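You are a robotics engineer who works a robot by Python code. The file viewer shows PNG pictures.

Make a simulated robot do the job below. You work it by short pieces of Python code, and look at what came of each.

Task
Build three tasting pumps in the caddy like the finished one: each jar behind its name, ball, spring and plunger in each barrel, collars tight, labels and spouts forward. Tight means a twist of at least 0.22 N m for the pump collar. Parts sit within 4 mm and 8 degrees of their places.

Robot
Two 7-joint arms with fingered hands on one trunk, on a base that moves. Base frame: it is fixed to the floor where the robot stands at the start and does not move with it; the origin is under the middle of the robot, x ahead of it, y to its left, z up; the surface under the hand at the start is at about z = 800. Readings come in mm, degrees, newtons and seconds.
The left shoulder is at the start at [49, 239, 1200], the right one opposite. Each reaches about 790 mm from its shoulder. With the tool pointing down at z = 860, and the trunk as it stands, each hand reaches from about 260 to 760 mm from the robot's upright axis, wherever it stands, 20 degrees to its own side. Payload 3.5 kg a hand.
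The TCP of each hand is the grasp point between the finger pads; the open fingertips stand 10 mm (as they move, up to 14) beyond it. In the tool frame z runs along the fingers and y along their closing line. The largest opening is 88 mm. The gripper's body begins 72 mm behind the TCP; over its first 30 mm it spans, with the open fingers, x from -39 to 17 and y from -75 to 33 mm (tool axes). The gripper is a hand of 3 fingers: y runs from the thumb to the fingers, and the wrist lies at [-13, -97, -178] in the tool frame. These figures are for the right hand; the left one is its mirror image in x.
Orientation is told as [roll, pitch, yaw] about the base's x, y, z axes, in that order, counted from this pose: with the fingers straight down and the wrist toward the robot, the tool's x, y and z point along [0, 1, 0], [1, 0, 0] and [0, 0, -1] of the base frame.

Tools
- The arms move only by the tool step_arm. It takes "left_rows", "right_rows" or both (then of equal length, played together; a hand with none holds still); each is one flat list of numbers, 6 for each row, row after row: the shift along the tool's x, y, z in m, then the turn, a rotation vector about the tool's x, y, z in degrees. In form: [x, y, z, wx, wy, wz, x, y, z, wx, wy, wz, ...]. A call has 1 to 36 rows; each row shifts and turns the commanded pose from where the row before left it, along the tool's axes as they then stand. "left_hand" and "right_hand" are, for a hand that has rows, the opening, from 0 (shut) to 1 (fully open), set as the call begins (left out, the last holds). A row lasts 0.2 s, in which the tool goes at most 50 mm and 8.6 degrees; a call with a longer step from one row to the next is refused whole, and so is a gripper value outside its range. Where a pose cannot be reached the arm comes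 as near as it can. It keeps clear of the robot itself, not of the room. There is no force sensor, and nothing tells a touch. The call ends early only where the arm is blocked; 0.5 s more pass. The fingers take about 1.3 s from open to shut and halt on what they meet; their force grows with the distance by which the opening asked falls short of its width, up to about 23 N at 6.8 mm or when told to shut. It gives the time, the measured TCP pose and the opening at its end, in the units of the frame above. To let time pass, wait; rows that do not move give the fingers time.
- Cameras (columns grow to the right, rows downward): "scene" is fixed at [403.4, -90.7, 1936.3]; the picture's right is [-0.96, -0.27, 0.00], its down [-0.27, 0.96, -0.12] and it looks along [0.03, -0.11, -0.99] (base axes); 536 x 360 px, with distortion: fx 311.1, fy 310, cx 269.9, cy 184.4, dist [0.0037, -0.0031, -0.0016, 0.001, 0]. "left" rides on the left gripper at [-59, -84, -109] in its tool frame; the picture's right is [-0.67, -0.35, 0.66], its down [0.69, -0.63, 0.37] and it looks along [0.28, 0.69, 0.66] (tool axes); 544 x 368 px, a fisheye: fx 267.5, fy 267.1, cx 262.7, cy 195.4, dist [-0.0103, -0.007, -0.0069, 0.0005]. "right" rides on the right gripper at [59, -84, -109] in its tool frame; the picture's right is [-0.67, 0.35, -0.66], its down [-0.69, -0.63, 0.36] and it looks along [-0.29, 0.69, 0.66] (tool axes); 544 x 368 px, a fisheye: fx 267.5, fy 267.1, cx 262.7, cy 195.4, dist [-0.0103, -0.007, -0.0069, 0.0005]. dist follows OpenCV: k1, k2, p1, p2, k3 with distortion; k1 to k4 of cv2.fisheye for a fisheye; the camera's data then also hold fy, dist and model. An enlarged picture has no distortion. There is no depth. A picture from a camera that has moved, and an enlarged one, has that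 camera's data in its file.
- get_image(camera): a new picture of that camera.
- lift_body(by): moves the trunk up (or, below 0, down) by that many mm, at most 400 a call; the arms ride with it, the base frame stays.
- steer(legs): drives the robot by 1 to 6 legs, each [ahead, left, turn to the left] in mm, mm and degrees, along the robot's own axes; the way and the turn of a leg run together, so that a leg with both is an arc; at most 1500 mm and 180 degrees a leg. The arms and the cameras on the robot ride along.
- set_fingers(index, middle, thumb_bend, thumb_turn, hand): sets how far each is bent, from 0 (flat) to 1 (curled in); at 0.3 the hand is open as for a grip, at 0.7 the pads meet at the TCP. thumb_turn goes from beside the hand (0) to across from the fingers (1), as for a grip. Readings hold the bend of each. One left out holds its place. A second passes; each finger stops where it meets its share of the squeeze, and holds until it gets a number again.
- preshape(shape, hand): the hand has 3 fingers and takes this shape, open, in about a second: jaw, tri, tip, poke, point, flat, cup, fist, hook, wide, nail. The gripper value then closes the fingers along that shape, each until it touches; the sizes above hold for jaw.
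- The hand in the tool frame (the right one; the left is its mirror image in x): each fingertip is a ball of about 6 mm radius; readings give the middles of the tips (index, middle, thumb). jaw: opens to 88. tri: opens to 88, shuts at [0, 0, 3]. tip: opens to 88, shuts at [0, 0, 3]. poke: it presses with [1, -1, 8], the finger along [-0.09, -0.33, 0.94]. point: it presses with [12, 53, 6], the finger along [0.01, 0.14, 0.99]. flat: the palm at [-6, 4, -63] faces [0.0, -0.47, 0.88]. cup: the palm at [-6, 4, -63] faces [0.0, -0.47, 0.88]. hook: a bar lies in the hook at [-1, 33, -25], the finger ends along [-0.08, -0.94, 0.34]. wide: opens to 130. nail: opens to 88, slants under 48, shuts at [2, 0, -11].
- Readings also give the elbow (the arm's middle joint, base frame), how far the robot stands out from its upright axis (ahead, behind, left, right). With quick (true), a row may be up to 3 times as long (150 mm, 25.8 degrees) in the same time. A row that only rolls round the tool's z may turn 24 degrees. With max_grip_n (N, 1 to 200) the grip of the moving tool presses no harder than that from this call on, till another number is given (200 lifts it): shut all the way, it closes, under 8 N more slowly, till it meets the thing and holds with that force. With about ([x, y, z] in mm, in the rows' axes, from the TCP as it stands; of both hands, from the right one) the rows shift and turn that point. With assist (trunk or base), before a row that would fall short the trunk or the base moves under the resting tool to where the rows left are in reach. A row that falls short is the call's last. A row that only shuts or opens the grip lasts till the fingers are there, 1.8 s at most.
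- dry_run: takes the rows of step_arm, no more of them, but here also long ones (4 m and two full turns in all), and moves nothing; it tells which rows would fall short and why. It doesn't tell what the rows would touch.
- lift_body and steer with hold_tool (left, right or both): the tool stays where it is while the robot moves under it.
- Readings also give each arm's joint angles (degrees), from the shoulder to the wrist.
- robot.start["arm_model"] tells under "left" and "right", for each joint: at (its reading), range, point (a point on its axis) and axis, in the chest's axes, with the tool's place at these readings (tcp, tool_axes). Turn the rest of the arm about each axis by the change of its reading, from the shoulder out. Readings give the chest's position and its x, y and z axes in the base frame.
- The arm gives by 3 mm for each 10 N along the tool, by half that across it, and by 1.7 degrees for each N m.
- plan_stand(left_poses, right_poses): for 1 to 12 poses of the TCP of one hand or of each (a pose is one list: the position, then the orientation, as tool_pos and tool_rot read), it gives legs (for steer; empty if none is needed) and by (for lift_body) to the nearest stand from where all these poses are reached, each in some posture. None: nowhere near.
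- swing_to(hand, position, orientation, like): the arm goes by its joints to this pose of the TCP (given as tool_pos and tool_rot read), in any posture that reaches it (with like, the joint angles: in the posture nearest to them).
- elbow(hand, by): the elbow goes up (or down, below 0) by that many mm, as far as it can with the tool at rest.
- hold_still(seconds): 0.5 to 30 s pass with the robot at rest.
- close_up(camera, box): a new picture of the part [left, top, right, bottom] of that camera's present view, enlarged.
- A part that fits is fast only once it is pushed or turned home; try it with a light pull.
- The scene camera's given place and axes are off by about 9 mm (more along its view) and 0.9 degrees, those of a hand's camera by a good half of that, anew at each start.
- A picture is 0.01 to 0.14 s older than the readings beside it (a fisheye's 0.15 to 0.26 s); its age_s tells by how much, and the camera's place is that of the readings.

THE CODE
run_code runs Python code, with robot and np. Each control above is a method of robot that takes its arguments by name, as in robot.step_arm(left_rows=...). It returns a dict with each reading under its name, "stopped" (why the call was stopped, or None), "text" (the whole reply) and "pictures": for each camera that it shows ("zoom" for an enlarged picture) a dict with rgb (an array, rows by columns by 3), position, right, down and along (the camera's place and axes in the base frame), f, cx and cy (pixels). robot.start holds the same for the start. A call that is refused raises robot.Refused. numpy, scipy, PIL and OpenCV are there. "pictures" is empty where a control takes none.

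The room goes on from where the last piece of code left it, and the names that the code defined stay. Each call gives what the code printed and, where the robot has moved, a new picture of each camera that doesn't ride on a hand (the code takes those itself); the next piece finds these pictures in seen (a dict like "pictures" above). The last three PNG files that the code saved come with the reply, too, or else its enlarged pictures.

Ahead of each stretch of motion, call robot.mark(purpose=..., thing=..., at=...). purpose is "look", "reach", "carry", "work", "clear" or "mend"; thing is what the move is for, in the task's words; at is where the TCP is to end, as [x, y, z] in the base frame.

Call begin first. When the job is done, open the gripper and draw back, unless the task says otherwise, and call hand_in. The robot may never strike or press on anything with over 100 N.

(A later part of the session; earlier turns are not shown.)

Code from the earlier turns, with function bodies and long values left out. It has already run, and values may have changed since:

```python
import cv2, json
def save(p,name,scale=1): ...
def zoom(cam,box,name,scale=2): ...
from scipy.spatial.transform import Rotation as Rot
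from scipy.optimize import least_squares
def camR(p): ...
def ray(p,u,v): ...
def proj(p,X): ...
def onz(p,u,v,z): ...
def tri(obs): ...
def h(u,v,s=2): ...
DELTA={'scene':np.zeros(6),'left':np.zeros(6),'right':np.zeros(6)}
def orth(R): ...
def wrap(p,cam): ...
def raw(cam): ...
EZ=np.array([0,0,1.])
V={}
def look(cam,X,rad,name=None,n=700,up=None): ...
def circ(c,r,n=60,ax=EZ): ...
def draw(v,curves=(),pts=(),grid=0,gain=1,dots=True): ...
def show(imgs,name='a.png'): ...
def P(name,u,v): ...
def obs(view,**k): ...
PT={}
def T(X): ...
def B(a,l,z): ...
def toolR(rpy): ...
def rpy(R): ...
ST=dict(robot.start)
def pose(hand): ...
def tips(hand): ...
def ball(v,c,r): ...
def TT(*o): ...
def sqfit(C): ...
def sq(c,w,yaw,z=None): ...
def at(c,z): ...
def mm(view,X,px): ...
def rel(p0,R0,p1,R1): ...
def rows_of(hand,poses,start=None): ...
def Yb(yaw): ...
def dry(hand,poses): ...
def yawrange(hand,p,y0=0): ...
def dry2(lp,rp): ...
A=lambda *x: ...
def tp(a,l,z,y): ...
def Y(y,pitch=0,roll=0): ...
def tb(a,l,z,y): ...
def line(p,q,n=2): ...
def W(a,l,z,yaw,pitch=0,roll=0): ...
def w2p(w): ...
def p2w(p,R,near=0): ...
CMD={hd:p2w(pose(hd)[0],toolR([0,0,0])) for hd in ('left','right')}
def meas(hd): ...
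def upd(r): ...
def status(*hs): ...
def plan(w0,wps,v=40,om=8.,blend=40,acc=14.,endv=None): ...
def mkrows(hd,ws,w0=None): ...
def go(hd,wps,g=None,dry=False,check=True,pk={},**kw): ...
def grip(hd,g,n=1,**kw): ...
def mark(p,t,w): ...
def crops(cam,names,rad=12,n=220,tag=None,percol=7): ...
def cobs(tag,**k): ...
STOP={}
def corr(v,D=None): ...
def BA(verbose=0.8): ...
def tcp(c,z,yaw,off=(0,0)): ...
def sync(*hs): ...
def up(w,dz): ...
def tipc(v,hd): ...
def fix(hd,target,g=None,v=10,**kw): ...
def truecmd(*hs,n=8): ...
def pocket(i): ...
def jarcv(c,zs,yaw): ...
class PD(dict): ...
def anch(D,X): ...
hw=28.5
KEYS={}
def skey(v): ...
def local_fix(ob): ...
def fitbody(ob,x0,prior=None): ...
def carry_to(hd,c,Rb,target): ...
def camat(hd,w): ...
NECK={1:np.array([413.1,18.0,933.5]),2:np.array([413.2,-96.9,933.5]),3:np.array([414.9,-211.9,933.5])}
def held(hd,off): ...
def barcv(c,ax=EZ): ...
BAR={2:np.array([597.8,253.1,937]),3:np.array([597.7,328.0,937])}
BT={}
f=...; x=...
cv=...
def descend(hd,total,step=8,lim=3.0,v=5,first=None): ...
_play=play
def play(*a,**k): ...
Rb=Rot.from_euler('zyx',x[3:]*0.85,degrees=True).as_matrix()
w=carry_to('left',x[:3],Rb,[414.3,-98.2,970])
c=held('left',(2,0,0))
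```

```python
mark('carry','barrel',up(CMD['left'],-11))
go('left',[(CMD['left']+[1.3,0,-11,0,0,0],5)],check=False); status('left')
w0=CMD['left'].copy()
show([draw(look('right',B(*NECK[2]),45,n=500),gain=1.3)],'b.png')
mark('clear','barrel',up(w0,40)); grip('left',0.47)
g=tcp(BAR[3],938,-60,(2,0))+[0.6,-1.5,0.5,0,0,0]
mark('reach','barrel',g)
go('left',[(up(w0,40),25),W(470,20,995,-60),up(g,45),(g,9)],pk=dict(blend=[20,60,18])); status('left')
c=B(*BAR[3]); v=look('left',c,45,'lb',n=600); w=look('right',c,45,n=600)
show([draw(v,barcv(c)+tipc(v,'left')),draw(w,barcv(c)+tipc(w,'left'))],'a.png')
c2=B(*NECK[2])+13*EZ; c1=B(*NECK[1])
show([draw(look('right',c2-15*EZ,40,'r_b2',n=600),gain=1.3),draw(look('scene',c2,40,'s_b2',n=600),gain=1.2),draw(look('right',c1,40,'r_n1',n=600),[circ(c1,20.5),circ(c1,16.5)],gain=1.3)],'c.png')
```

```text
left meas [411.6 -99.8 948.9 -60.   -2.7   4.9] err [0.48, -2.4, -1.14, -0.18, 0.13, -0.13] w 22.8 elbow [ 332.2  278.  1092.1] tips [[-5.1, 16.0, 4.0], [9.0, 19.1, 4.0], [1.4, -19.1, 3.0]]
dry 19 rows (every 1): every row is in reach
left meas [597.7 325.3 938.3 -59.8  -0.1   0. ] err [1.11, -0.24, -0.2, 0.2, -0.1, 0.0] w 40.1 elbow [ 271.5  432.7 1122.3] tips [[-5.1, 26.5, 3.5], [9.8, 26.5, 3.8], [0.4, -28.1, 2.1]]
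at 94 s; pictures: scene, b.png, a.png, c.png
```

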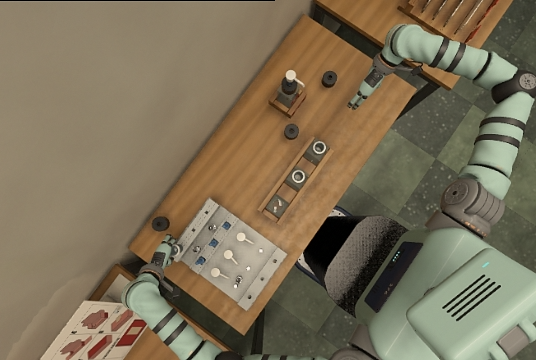

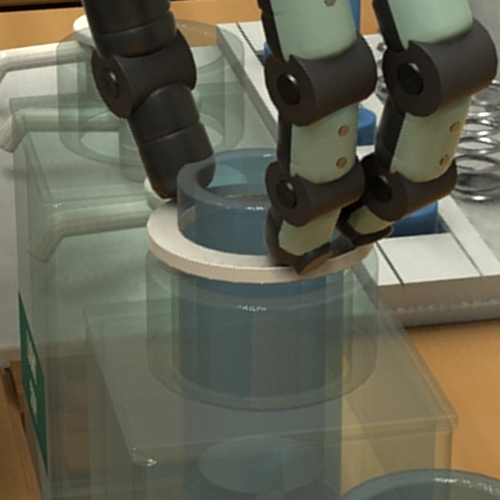

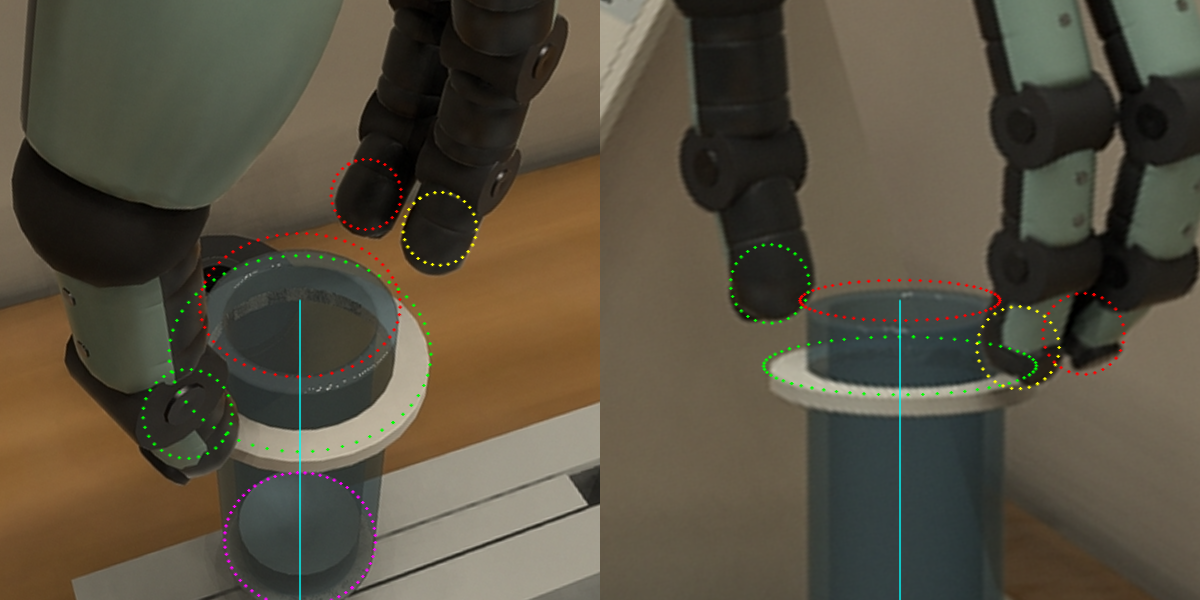

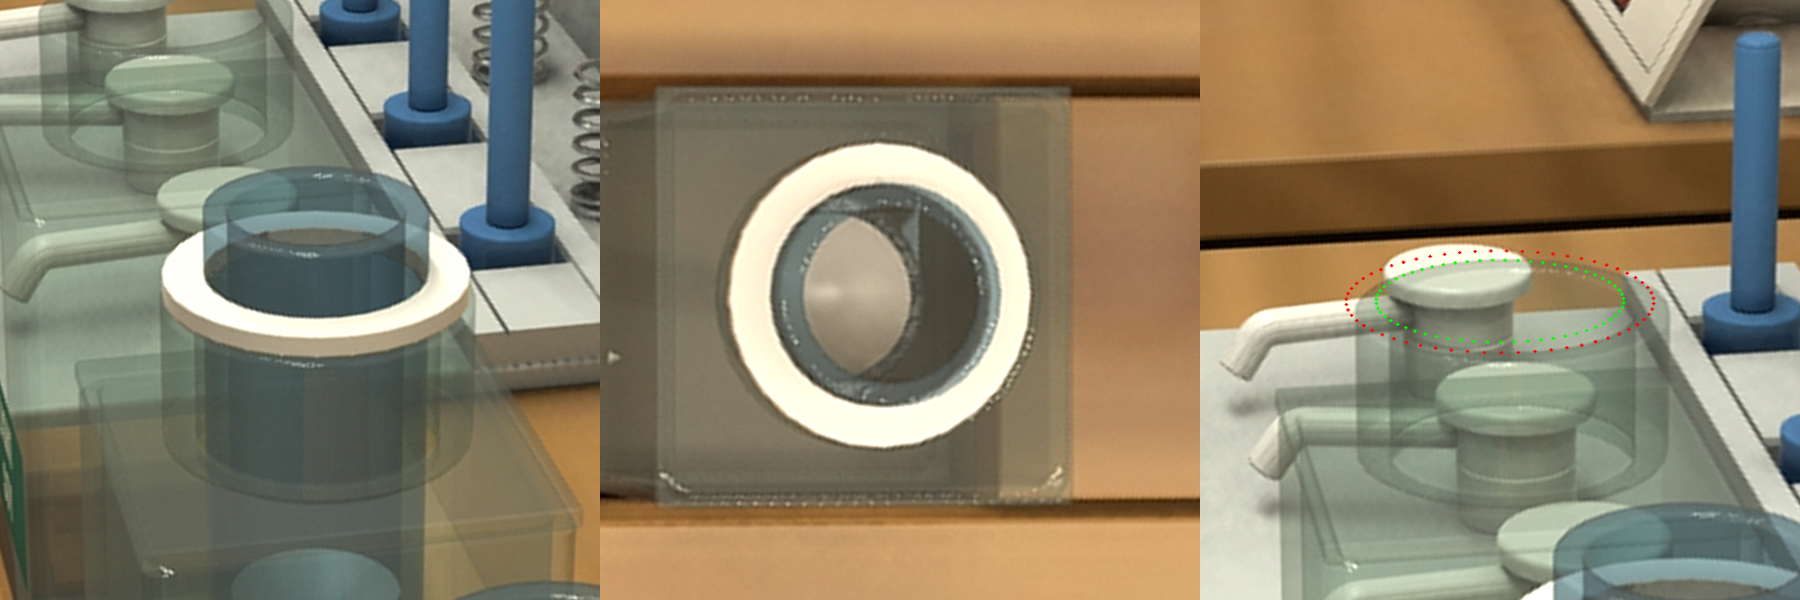

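```python
REF={'right':[(n,V['R4_'+n],u,v) for n,(u,v) in dict(cFL=(106,97),cFR=(104,100),cBR=(106,99),g1=(107,97),brFR=(109,101),colA=(108,100)).items()]}
def newkey(cam):
    b=raw(cam); k=cam+':t%.1f'%ST['clock']
    for kk in [kk for kk,(cm,p0,R0_) in KEYS.items() if cm==cam and np.linalg.norm(p0-b['p0'])<1.5]: KEYS.pop(kk)
    KEYS[k]=(cam,b['p0'],b['R0']); return k
def autoreg(cam='right'):
    newkey(cam); ob=[]
    for n,ref,u,v in REF[cam]:
        cur=look(cam,PT[n],18,'tmp_'+n,n=200); g=lambda im: cv2.cvtColor(im,cv2.COLOR_RGB2GRAY)
        m=cv2.matchTemplate(g(cur['rgb']),g(ref['rgb'])[v-40:v+41,u-40:u+41],cv2.TM_CCOEFF_NORMED); _,s,_,loc=cv2.minMaxLoc(m)
        if s>0.9: ob.append(('tmp_'+n,PT[n],loc[0]+40,loc[1]+40))
    print(len(ob),'features',end=' '); local_fix(ob)
autoreg()
X=TT(('r_b2',316,279),('s_b2',279,295)); BT[2]=T(onz(*P('s_b2',279,295),937.5))+[0,0,10]; print(BT)
go('left',[(CMD['left']+[0,0,-1.5,0,0,0],6)],check=False)
grip('left',0.27); status('left')
w0=CMD['left'].copy(); hv=tcp(NECK[1],1011,-60,(2,0))+[1,0,0,0,0,0]
mark('carry','barrel',hv)
r=go('left',[(up(w0,55),14),W(560,260,1085,-60),W(440,60,1092,-60),up(hv,72),(hv,18)],pk=dict(blend=[20,60,25,8])); status('left')
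autoreg(); newkey('left')
c=held('left',(2,0,0)); cv=barcv(c)+[circ(B(*NECK[1]),16.5)]
show([draw(look('left',c-55*EZ,62,'lb',n=850),cv,gain=1.2),draw(look('right',c-65*EZ,75,'rb',n=850),cv,gain=1.2)],'a.png')
```

```text
6 features right:t94.1 [-0.6, -0.47, 0.07, 0.02, 0.02, -0.09] res [ 0.   0.1  0.   0.  -0.1 -0.  -0.   0.1  0.  -0.1 -0.  -0. ]
[414.7 -96.2 935. ] err [0.9 0.9]
{3: array([ 414.1, -212.6,  947.4]), 2: array([413.8, -95.7, 947.5])}
left meas [598.4 325.3 938.3 -59.8  -0.3   0.2] err [1.84, -0.19, 1.3, 0.2, -0.3, 0.2] w 27.0 elbow [ 267.7  427.6 1121.5] tips [[-5.5, 16.0, 2.8], [9.0, 20.5, 2.8], [-0.3, -19.3, 3.0]]
dry 19 rows (every 1): every row is in reach
left meas [ 412.6   17.2 1009.5  -60.3    0.2   -0.1] err [0.19, 0.2, -1.5, -0.3, 0.2, -0.1] w 22.9 elbow [ 310.7  387.9 1152. ] tips [[-4.6, 16.0, 4.2], [8.9, 19.7, 4.0], [-0.9, -21.5, 1.9]]
6 features right:t99.9 [-1.28, 0.4, 0.41, 0.05, 0.04, -0.15] res [ 0.1 -0.   0.1  0.2 -0.1  0.1 -0.   0.2 -0.1 -0.2 -0.2 -0. ]
at 100 s; pictures: scene, a.png
```

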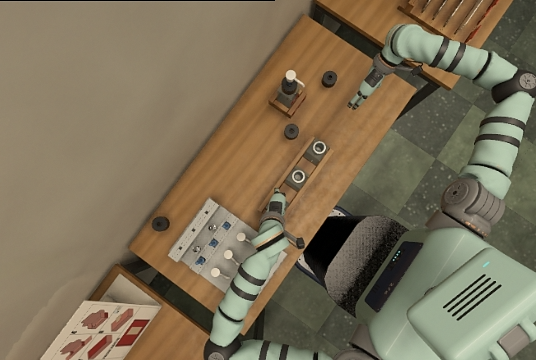

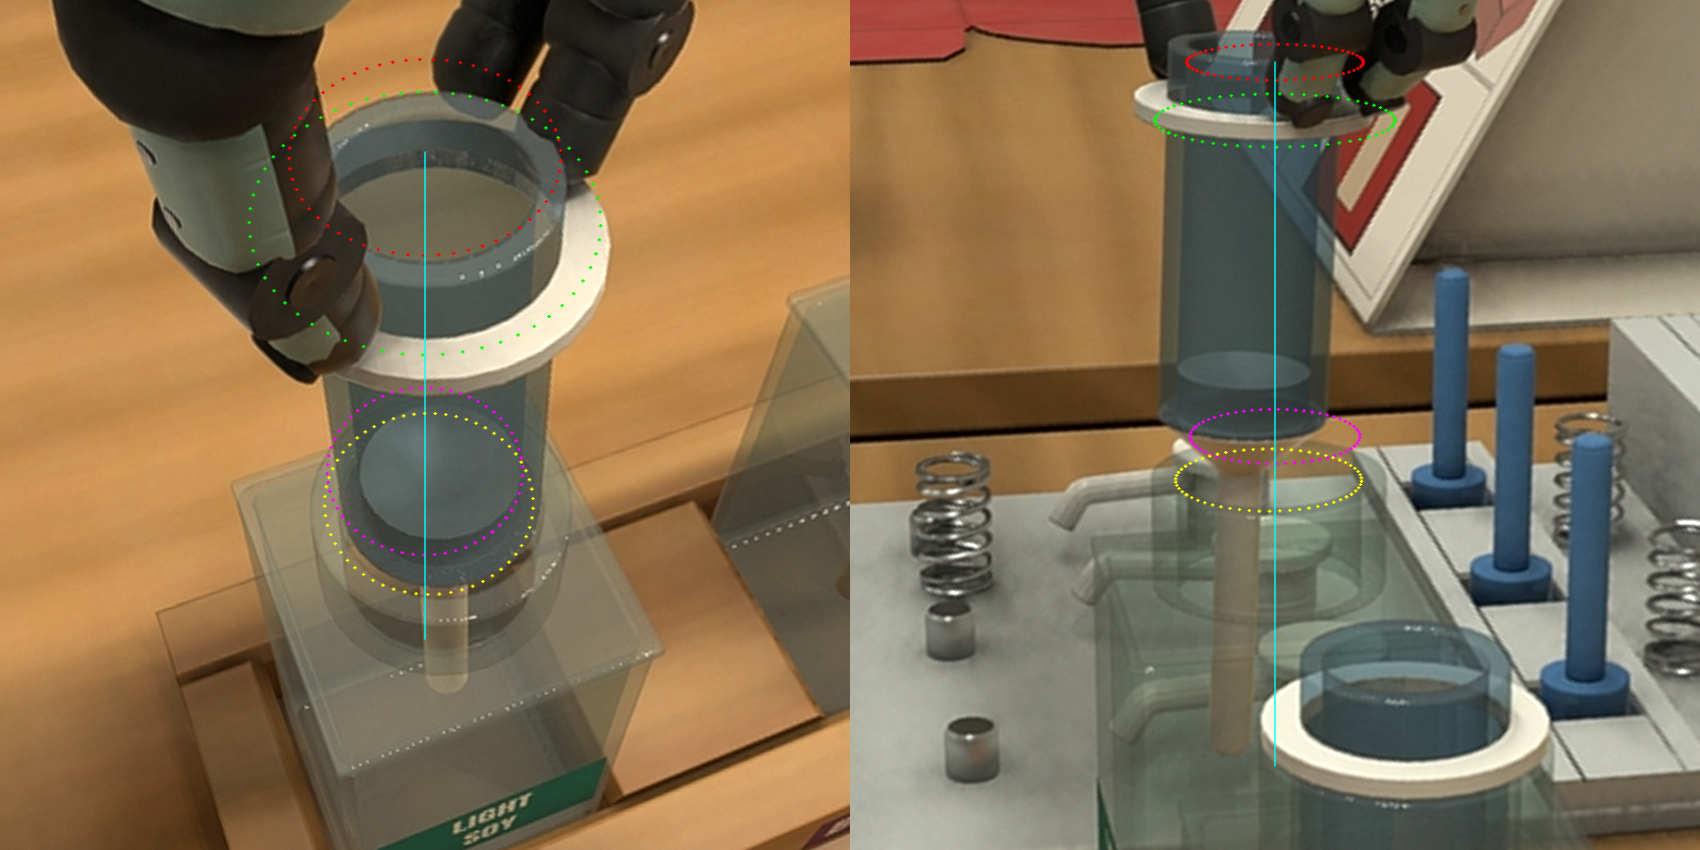

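```python
n=NECK[1]; local_fix([('lb',B(n[0]+hw,n[1]+hw,914.5),231,486),('lb',B(n[0]-hw,n[1]+hw,914.5),342,776),('lb',B(n[0]-hw,n[1]-hw,914.5),663,648),('lb',PT['cBL'],156,611)])
x,f=fitbody([('lb',(0,0,0),434,189),('lb',(0,0,-58),441,474),('lb',(0,0,-67),441,503),('lb',(0,0,-131),447,678),('rb',(0,0,0),408,49),('rb',(0,0,-10),406,104),('rb',(0,0,-58),393,370),('rb',(0,0,-67),393,415),('rb',(0,0,-131),382,752)],np.r_[T(c),0,0,0],prior=[9,9,9,.001,9,9])
Rb=Rot.from_euler('zyx',x[3:],degrees=True).as_matrix()
w=carry_to('left',x[:3],Rb,np.r_[NECK[1][:2],1005]); print(w)
mark('carry','barrel',up(w,-58))
go('left',[(w,5)],check=False); status('left')
autoreg(); newkey('left')
c=B(*NECK[1][:2],1005); cv=[circ(c-67*EZ,15),circ(B(*NECK[1]),20.5)]
show([draw(look('left',c-67*EZ,35,'lb',n=700),cv,gain=1.3),draw(look('right',c-67*EZ,35,'rb',n=700),cv,gain=1.3)],'a.png')
```

```text
left:t99.9 [-1.56, 1.66, -0.74, 0.13, 0.03, 0.08] res [-0.2 -0.4 -0.6 -0.   0.2  0.2  0.5  0.1]
fit [ 411.    20.8 1011.6    0.     2.1   -0.7] res [-0.4 -1.7 -0.3 -0.9 -0.2 -0.4 -0.4 -0.1 -0.9 -0.4 -0.9  0.1 -0.1  0.6 -0.4  1.2 -0.4  0.6]
[ 414.5   14.2 1004.4  -60.    -0.5    2.2]
left meas [ 413.9   14.4 1003.2  -60.2   -0.3    2.1] err [-0.56, 0.18, -1.18, -0.2, 0.17, -0.09] w 22.9 elbow [ 313.1  385.  1149.7] tips [[-4.6, 16.0, 4.2], [8.9, 19.7, 4.0], [-0.9, -21.5, 1.9]]
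6 features right:t100.9 [-1.12, 0.43, 0.11, 0.04, 0.02, -0.15] res [ 0.1 -0.   0.1  0.1 -0.   0.1 -0.1  0.1 -0.  -0.2 -0.2 -0. ]
at 101 s; pictures: scene, a.png
```

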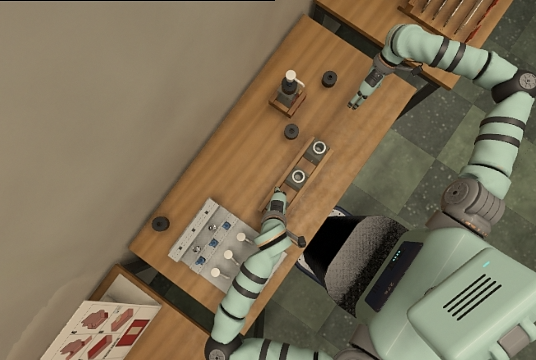

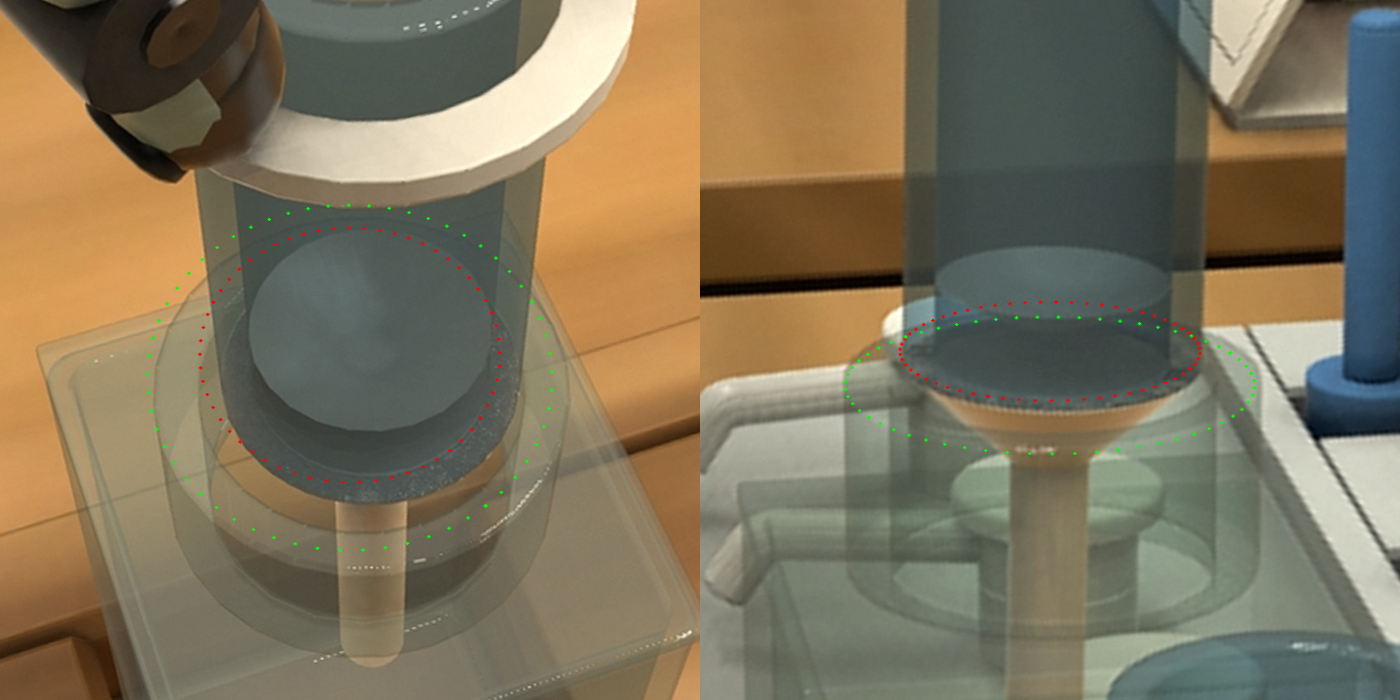

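```python
go('left',[(CMD['left']+[0.15,0.9,-10,0,0,0],5)],check=False); status('left')
ok=(meas('left')-CMD['left'])[2]<2.2 and descend('left',45.5,step=15.2,lim=2.2,v=7)
status('left')
show([draw(look('left',B(*NECK[1]),50,n=500),gain=1.3),draw(look('right',B(*NECK[1]),45,n=500),gain=1.3)],'b.png')
```

```text
left meas [414.5  14.2 994.7 -60.2  -0.3   2.1] err [-0.11, -0.92, 0.32, -0.2, 0.17, -0.09] w 22.9 elbow [ 310.3  384.3 1145.5] tips [[-4.6, 16.0, 4.2], [8.9, 19.7, 4.0], [-0.9, -21.5, 1.9]]
  down 15.2 z 979.2 err [-0.1  0.5  0. ]
  down 30.4 z 965.7 err [ 0.3 -0.3  1.7]
  down 45.5 z 950.6 err [1.1 0.6 1.7]
left meas [415.8  15.7 950.6 -60.2  -0.3   2.1] err [1.14, 0.61, 1.72, -0.2, 0.17, -0.09] w 22.9 elbow [ 303.1  385.  1112.2] tips [[-4.6, 16.0, 4.2], [8.9, 19.7, 4.0], [-0.9, -21.5, 1.9]]
at 105 s; pictures: scene, b.png
```

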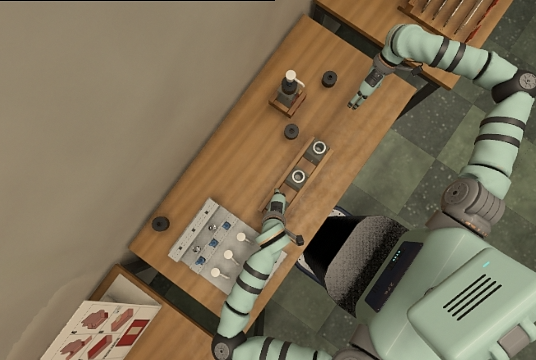

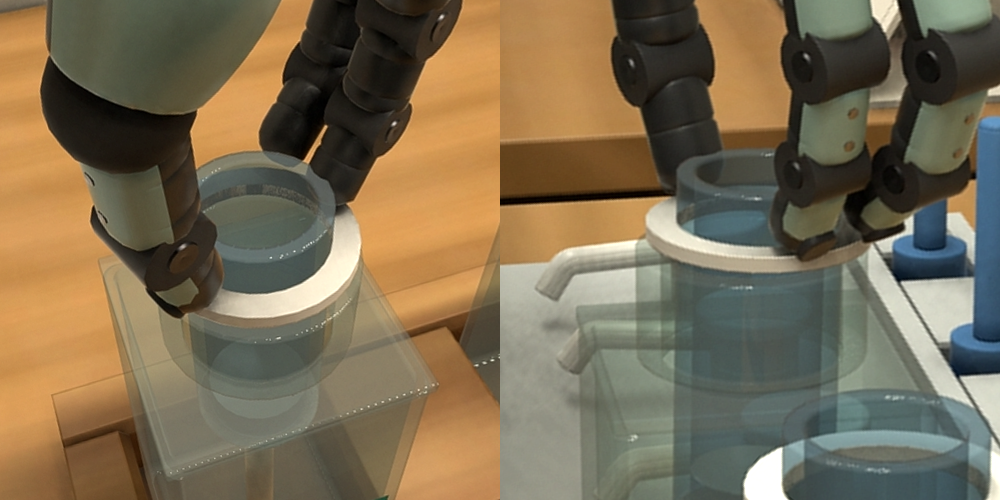

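```python
Xb=TT(('l_ball',348,362),('s_ball',356,362)); Xs=TT(('s_front',736,458),('r_ball',380,442))
for q in [(601,516),(385,511),(172,506)]: print(T(onz(*P('s_front',*q),Xb[2])))
b2=T(Xb); BALL={1:b2+[0.1,-75,0],2:b2,3:b2+[-0.1,75,0]}
w0=CMD['left'].copy(); g=tcp(BALL[1],842,-65,(1.5,0))
path=[(up(w0,35),25),W(350,150,985,-65),up(g,40),(g,16)]
if go('left',path,dry=True) is None and play(left=plan(w0,path+[up(g,-16)]),dry=True):
    mark('clear','barrel',up(w0,40)); play(left=[up(w0,-1.5)],lh=0.45)
    mark('reach','ball',g)
    go('left',path,g=0.45,pk=dict(blend=[18,50,20])); status('left')
    autoreg(); newkey('left'); c=B(*BALL[1])
    v=look('left',c+8*EZ,35,'lb',n=700); w=look('right',c+8*EZ,40,'rb',n=700)
    show([draw(v,[ball(v,c,7)]+tipc(v,'left')),draw(w,[ball(w,c,7)]+tipc(w,'left'))],'a.png')
    show([draw(look('scene',B(*NECK[i][:2],937.5),30,f's_b{i}',n=500),gain=1.1) for i in (1,2,3)],'b.png')
```

```text
[307.9 252.4 824.4] err [0.1 0.1]
[328.8 132.3 819.9] err [0.2 0.2]
[308.4 177.4 824.4]
[308.  252.1 824.4]
[307.7 327.5 824.4]
dry 12 rows (every 1): every row is in reach
dry 12 rows (every 1): every row is in reach
dry 12 rows (every 1): every row is in reach
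left meas [307.1 176.8 843.8 -64.9   0.   -0.1] err [0.46, 0.08, 1.8, 0.1, 0.0, -0.1] w 37.3 elbow [ 142.9  511.6 1104.7] tips [[-4.3, 26.4, 4.1], [10.3, 26.1, 4.0], [0.3, -27.2, 3.0]]
6 features right:t108.3 [-1.71, 0.04, -0.65, 0.03, 0.02, -0.07] res [ 0.1  0.  -0.   0.2 -0.1 -0.  -0.   0.1  0.  -0.2 -0.   0. ]
at 108 s; pictures: scene, a.png, b.png
```

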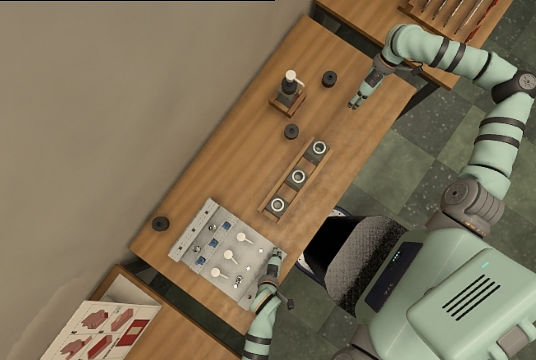

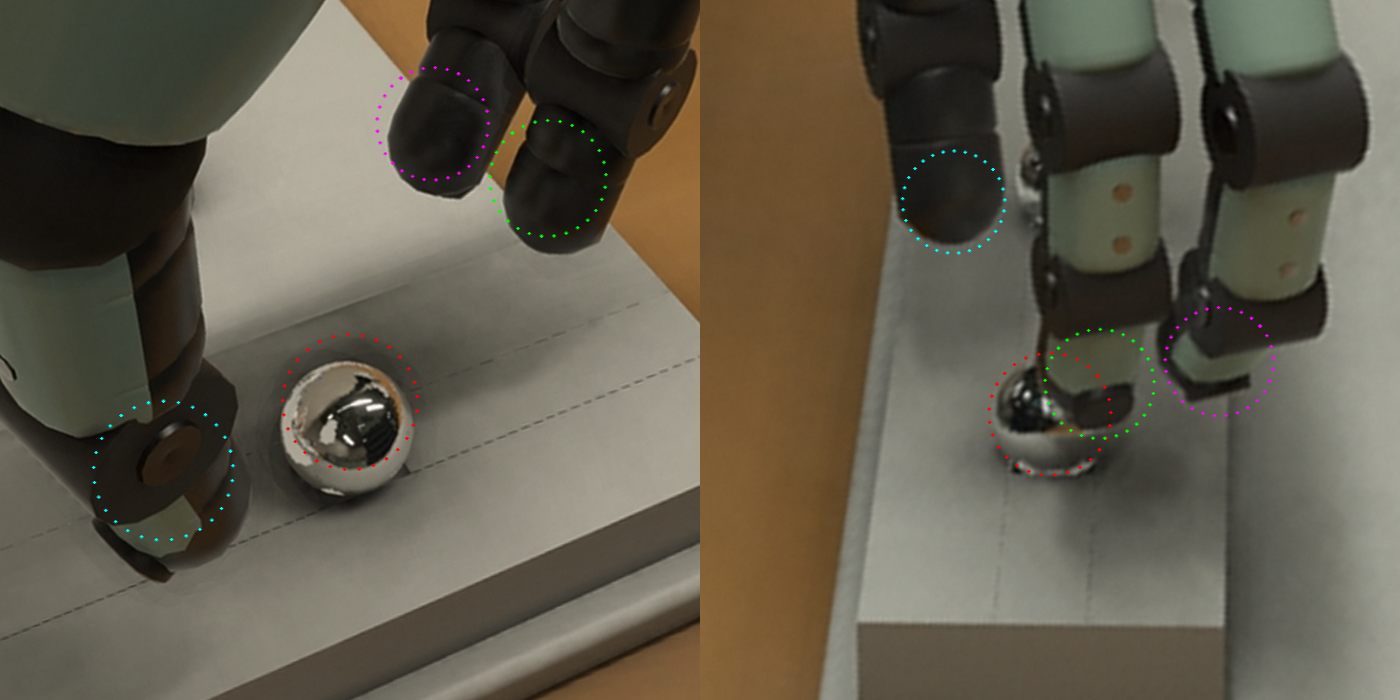

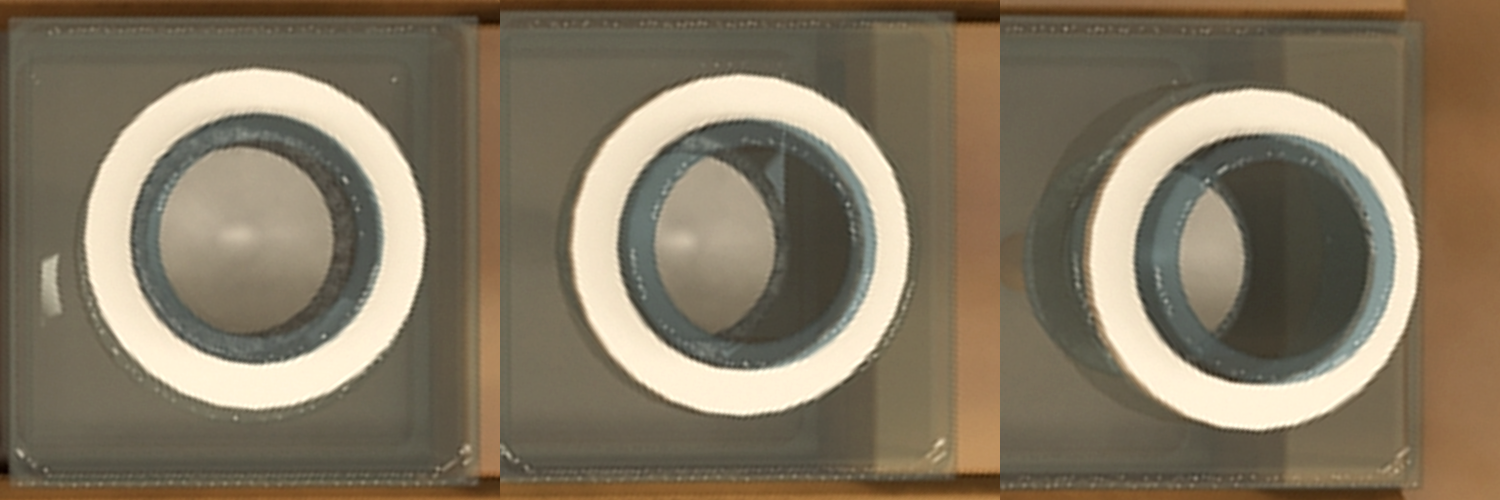

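```python
for i,q in {1:(255,239),2:(240,245),3:(253,259)}.items(): BT[i]=T(onz(*P(f's_b{i}',*q),937.5))+[0,0,10]
print(BT)
for hd in ('left','right'):
    b=raw(hd); p,R=pose(hd); print(hd,R.T@(b['p0']-p),np.round(b['R0']@R,3).tolist(),b['age_s'])
for hd,v in (('left',V['l_rack']),('right',V['r_rack'])):
    p=np.array(robot.start[hd+'_tool_pos']); R=toolR(robot.start[hd+'_tool_rot']); print(hd,R.T@(v['p0']-p),np.round(v['R0']@R,3).tolist())
print(ST['left_joint angles'],ST['chest position'])
```

```text
{3: array([ 413.8, -212.3,  947.5]), 2: array([413.7, -95.7, 947.5]), 1: array([414.4,  17.3, 947.5])}
left [ -59.9  -86.3 -108.8] [[-0.669, -0.347, 0.657], [0.686, -0.629, 0.366], [0.286, 0.696, 0.659]] 0.181
right [  57.2  -81.6 -107.4] [[-0.67, 0.349, -0.656], [-0.686, -0.628, 0.367], [-0.284, 0.696, 0.66]] 0.222
left [ -57.4  -84.8 -110. ] [[-0.67, -0.349, 0.656], [0.685, -0.63, 0.366], [0.285, 0.694, 0.661]]
right [  59.7  -82.5 -107.5] [[-0.669, 0.348, -0.656], [-0.686, -0.629, 0.366], [-0.285, 0.695, 0.66]]
[29.1, 72.8, -57.8, 132.4, 66.0, -45.9, 13.9] [-0.7, -0.6, 1198.1]
at 108 s; pictures: none, as the robot has not moved
```

```python
def bp(p,r): return np.array(p,float),toolR(r)
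data=[('l_rack',bp([474.4,203.0,1009.6],[.1,.1,0])),('L1_g1',bp([425.3,77.9,1022.2],[0,0,-70])),('L2_g1',bp([427.0,-74.0,1021.2],[-.1,0,-90.2])),('lj2b',w2p(W(413.2,17.2,945,-90,.4,0))),
('r_rack',bp([416.2,-216.6,1116.1],[.1,.1,0])),('r_ses2',bp([486.7,-702.0,984.7],[0,-.2,-29.6])),('r_ses3',w2p(W(692.2,-419.2,926.4,24.7,.2,.3))),('R2_cFR',w2p(W(410.7,-212.1,966.4,125.3,-.3,.1))),('rj2',w2p(W(410.4,-97.4,966.2,135.5,-.2,0))),('R3_g1',bp([209.3,-430.3,1018.8],[-.1,0,59.7])),('R5_g1',bp([235.6,-517.1,997.3],[.2,-.2,61.4])),('tmp_g1',pose('right'))]
for n,(p,R) in data:
    v=V[n]; c=corr(v); st=STOP.get(skey(v),np.zeros(6)); 
    # offset seen at 300 mm along the view: shift plus turn
    print('%-8s'%n,'given',R.T@(v['p0']-p),'registered',R.T@(c['position']-p),'stop(tool)',R.T@v['R0'].T@st[:3])
```

```text
l_rack   given [ -57.4  -84.8 -110. ] registered [ -63.   -81.3 -104.8] stop(tool) [-1.3  0.  -0.2]
L1_g1    given [ -59.   -83.4 -108.3] registered [ -62.2  -80.2 -103.1] stop(tool) [ 1.  -0.3 -0.2]
L2_g1    given [ -59.2  -84.1 -109.9] registered [ -63.   -81.  -103.9] stop(tool) [ 0.4 -0.4  0.6]
lj2b     given [ -59.4  -86.7 -108.3] registered [ -61.9  -82.2 -102.8] stop(tool) [1.7 1.  0.2]
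r_rack   given [  59.7  -82.5 -107.5] registered [  54.8  -88.3 -115.6] stop(tool) [-0.4  0.4  0.8]
r_ses2   given [  61.1  -82.5 -107. ] registered [  57.   -88.6 -115.2] stop(tool) [0.4 0.2 0.7]
r_ses3   given [  59.7  -83.2 -108. ] registered [  55.3  -87.7 -118.3] stop(tool) [ 0.1  1.6 -1.4]
R2_cFR   given [  57.6  -83.  -106.8] registered [  54.8  -89.1 -116.7] stop(tool) [ 1.7  0.1 -0.9]
rj2      given [  57.9  -82.3 -108.9] registered [  54.9  -89.  -116.4] stop(tool) [ 1.4 -0.5  1.5]
R3_g1    given [  56.3  -81.7 -108.5] registered [  53.4  -88.4 -117.6] stop(tool) [ 1.5 -0.6 -0.2]
R5_g1    given [  60.7  -81.6 -108.9] registered [  55.7  -88.5 -115.8] stop(tool) [-0.6 -0.8  2. ]
tmp_g1   given [  57.2  -81.6 -107.4] registered [  54.1  -88.8 -115.7] stop(tool) [ 1.3 -1.1  0.7]
at 108 s; pictures: none, as the robot has not moved
```

```python
MOUNT={'left':np.array([-62.5,-81.2,-103.6]),'right':np.array([55,-88.5,-116.4])}; SPRI={}
_newkey=newkey
def newkey(cam):
    k=_newkey(cam); cm,p0,R0_=KEYS[k]; p,R=pose(cam); d=R0_@(p+R@MOUNT[cam]-p0)-DELTA[cam][:3]
    STOP[k]=np.r_[0.7*d,0,0,0]; SPRI[k]=STOP[k].copy(); return k
def local_fix(ob):
    k=skey(V[ob[0][0]]); x0=SPRI.get(k,np.zeros(6))
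    def res(x):
        D={**DELTA,k:x}; r=[]
        for vn,Q,u,w in ob:
            c=corr(V[vn],D); r+=list((proj(c,Q)[0]-[u,w])*np.linalg.norm(Q-c['position'])/c['f']/0.3)
        return np.r_[r,(x-x0)/np.array([1.1,1.1,1.1,.12,.12,.12])]
    s=least_squares(res,x0); STOP[k]=s.x; print(k,'shift',np.round(s.x-x0,1).tolist(),'maxres %.1f'%np.abs(s.fun[:-6]*0.3).max())
mark('reach','ball',up(CMD['left'],-14))
go('left',[(up(CMD['left'],-14),5)],g=0.3,check=False); status('left')
autoreg(); newkey('left'); c=B(*BALL[1])
v=look('left',c,30,'lb',n=600); w=look('right',c,30,'rb',n=600)
show([draw(v,[ball(v,c,7)]+tipc(v,'left')),draw(w,[ball(w,c,7)]+tipc(w,'left'))],'a.png')
```

```text
left meas [306.4 175.6 830.1 -64.9  -0.1   0. ] err [-0.26, -1.14, 2.1, 0.1, -0.1, 0.0] w 24.7 elbow [ 138.1  504.7 1095.4] tips [[-4.7, 17.0, 2.8], [9.4, 19.2, 3.4], [0.3, -17.6, 1.6]]
6 features right:t109.3 shift [-0.2, 0.4, 0.7, -0.0, 0.0, -0.1] maxres 0.2
at 109 s; pictures: scene, a.png
```

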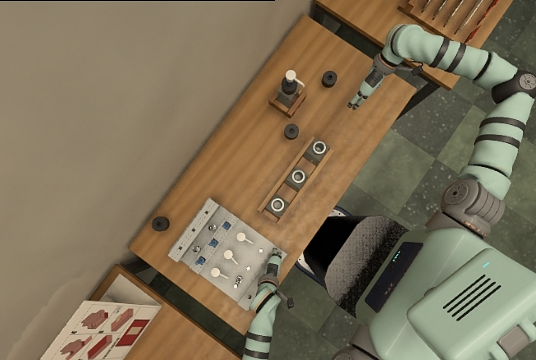

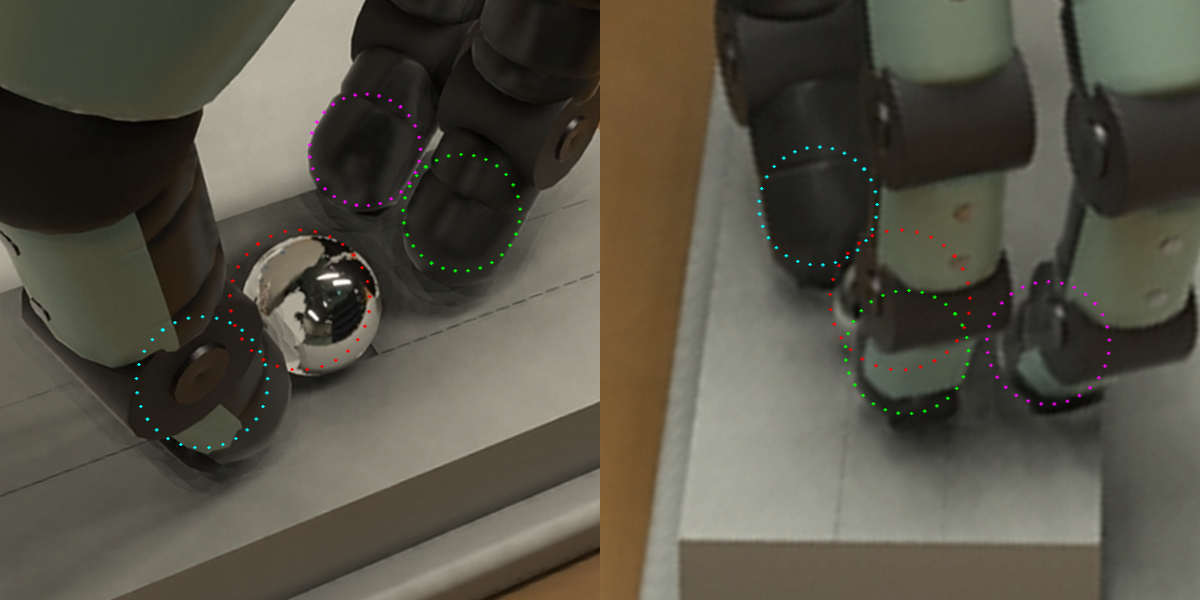

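```python
grip('left',0.09); status('left')
w0=CMD['left'].copy(); hv=tcp(BT[3],967,-65,(2,0))
v=look('left',c,30,'lb',n=500); im0=draw(v,[ball(v,c,7)])
mark('carry','ball',hv)
r=go('left',[(up(w0,30),12),W(335,120,990,-65),W(395,-150,992,-65),(hv,20)],pk=dict(blend=[12,50,30])); status('left')
autoreg(); newkey('left'); c=held('left',(2,0,5)); cv=[circ(B(*BT[3]),12),circ(B(*BT[3])-10*EZ,20.5)]
v=look('left',c-10*EZ,35,'lb',n=650); w=look('right',c-10*EZ,35,'rb',n=650)
show([draw(v,[ball(v,c,7)]+cv),draw(w,[ball(w,c,7)]+cv)],'a.png'); show([im0],'b.png')
```

```text
left meas [306.6 175.3 830.3 -64.9  -0.1   0. ] err [-0.03, -1.48, 2.3, 0.1, -0.1, 0.0] w 15.4 elbow [ 138.1  504.7 1095.4] tips [[-5.4, 13.7, 3.2], [9.4, 10.6, 3.4], [1.3, -14.4, 1.8]]
dry 17 rows (every 1): every row is in reach
left meas [ 411.2 -214.   964.8  -64.9    0.1    0. ] err [-0.75, -0.85, -2.2, 0.1, 0.1, 0.0] w 6.9 elbow [ 336.   164.  1126.7] tips [[-4.5, 9.4, 3.6], [10.1, 9.4, 3.1], [-0.6, -10.4, 3.0]]
4 features right:t114.1 shift [-0.3, 1.2, -0.3, 0.0, 0.0, -0.0] maxres 0.2
at 114 s; pictures: scene, a.png, b.png
```

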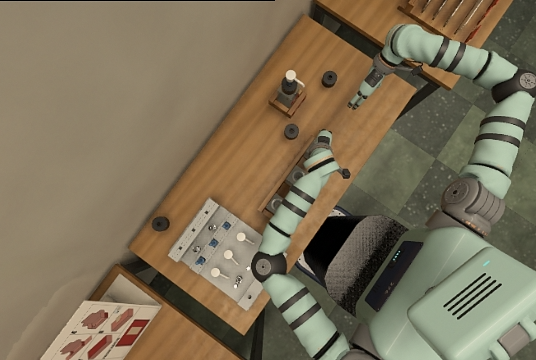

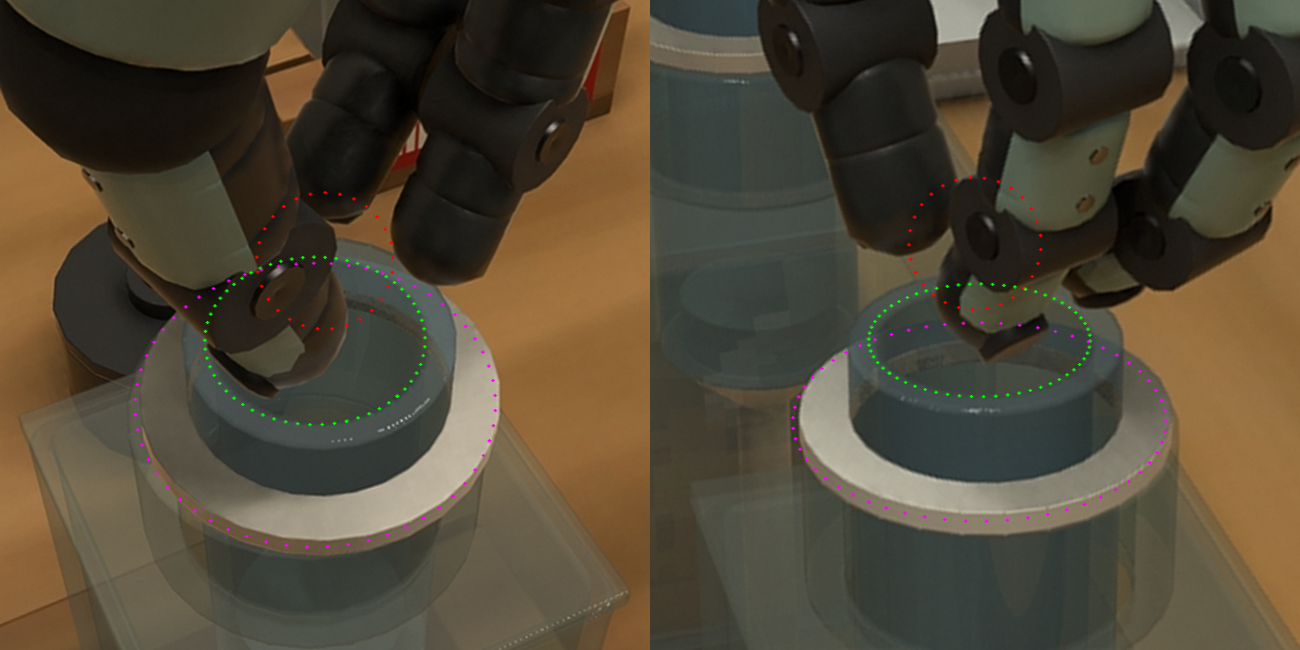

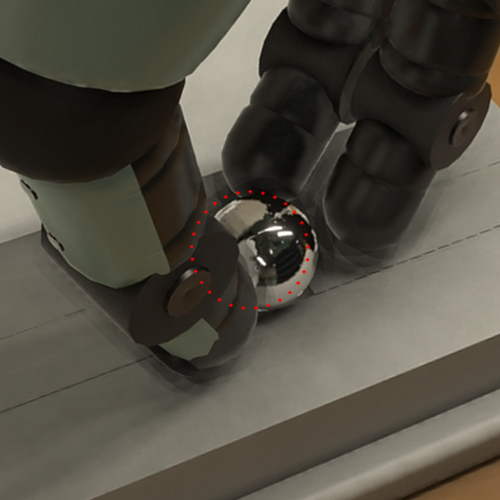

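```python
show([look('scene',B(330,230,820),130,'s_front2',n=800),look('scene',B(*BALL[1]),25,'s_ball1',n=800)],'a.png')
```

```text
at 114 s; pictures: a.png
```

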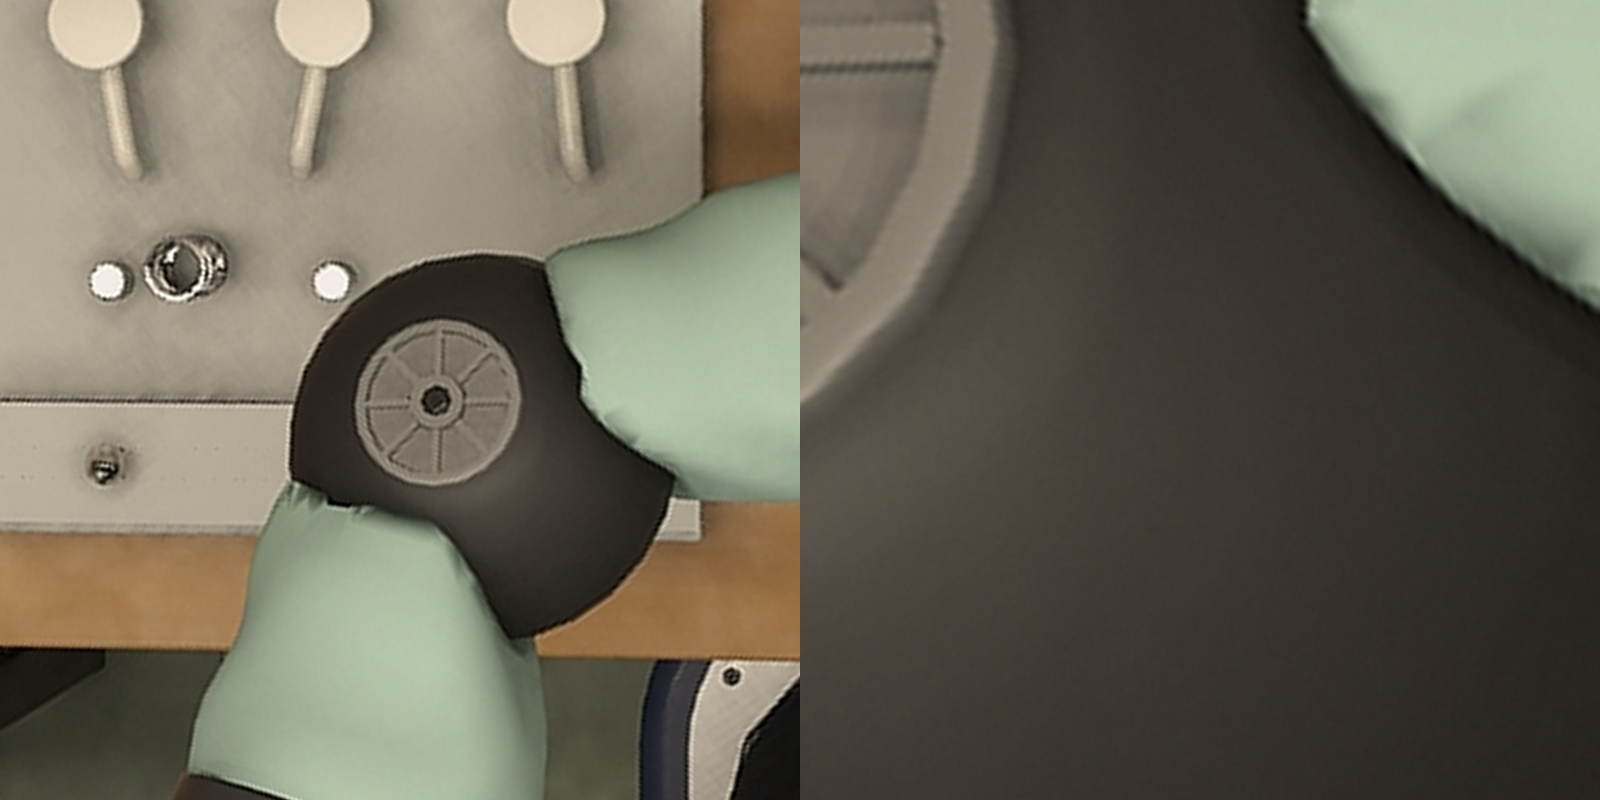

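```python
show([look('right',B(*BALL[1]),70,'r_front',n=700),look('right',B(*BALL[1]),20,n=700)],'a.png')
show([raw('left'),raw('right')],'b.png')
```

```text
at 114 s; pictures: a.png, b.png
```

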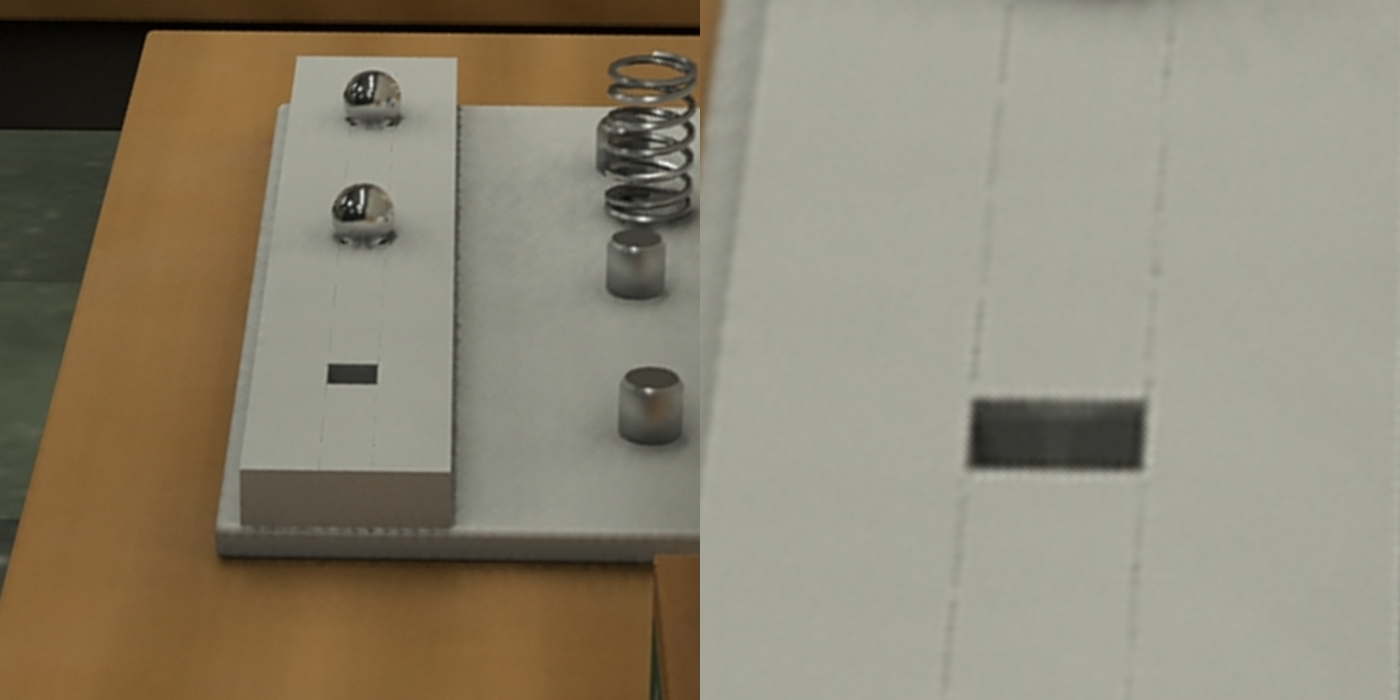

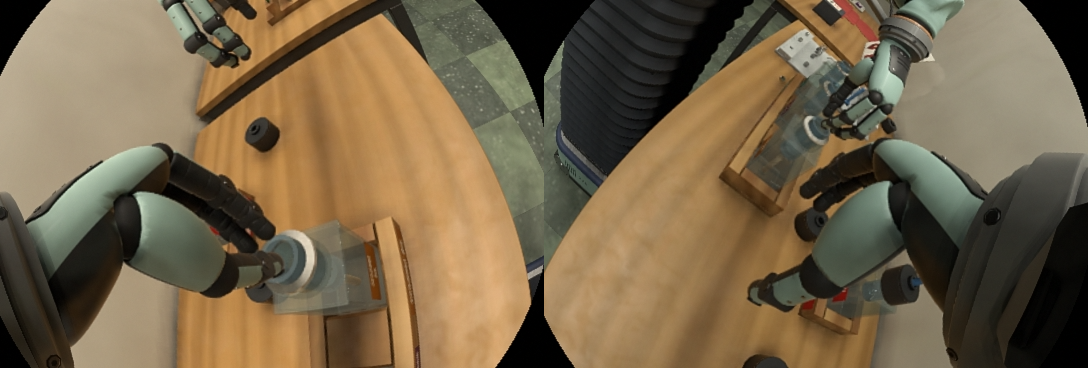

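```python
b=raw('right'); Xg=onz(corr(b),238,78,807); print(T(Xg))
show([look('right',Xg,50,'r_lost',n=700),look('scene',Xg,60,'s_lost',n=700)],'a.png')
```

```text
[345.6  46.5 807. ]
at 114 s; pictures: a.png
```

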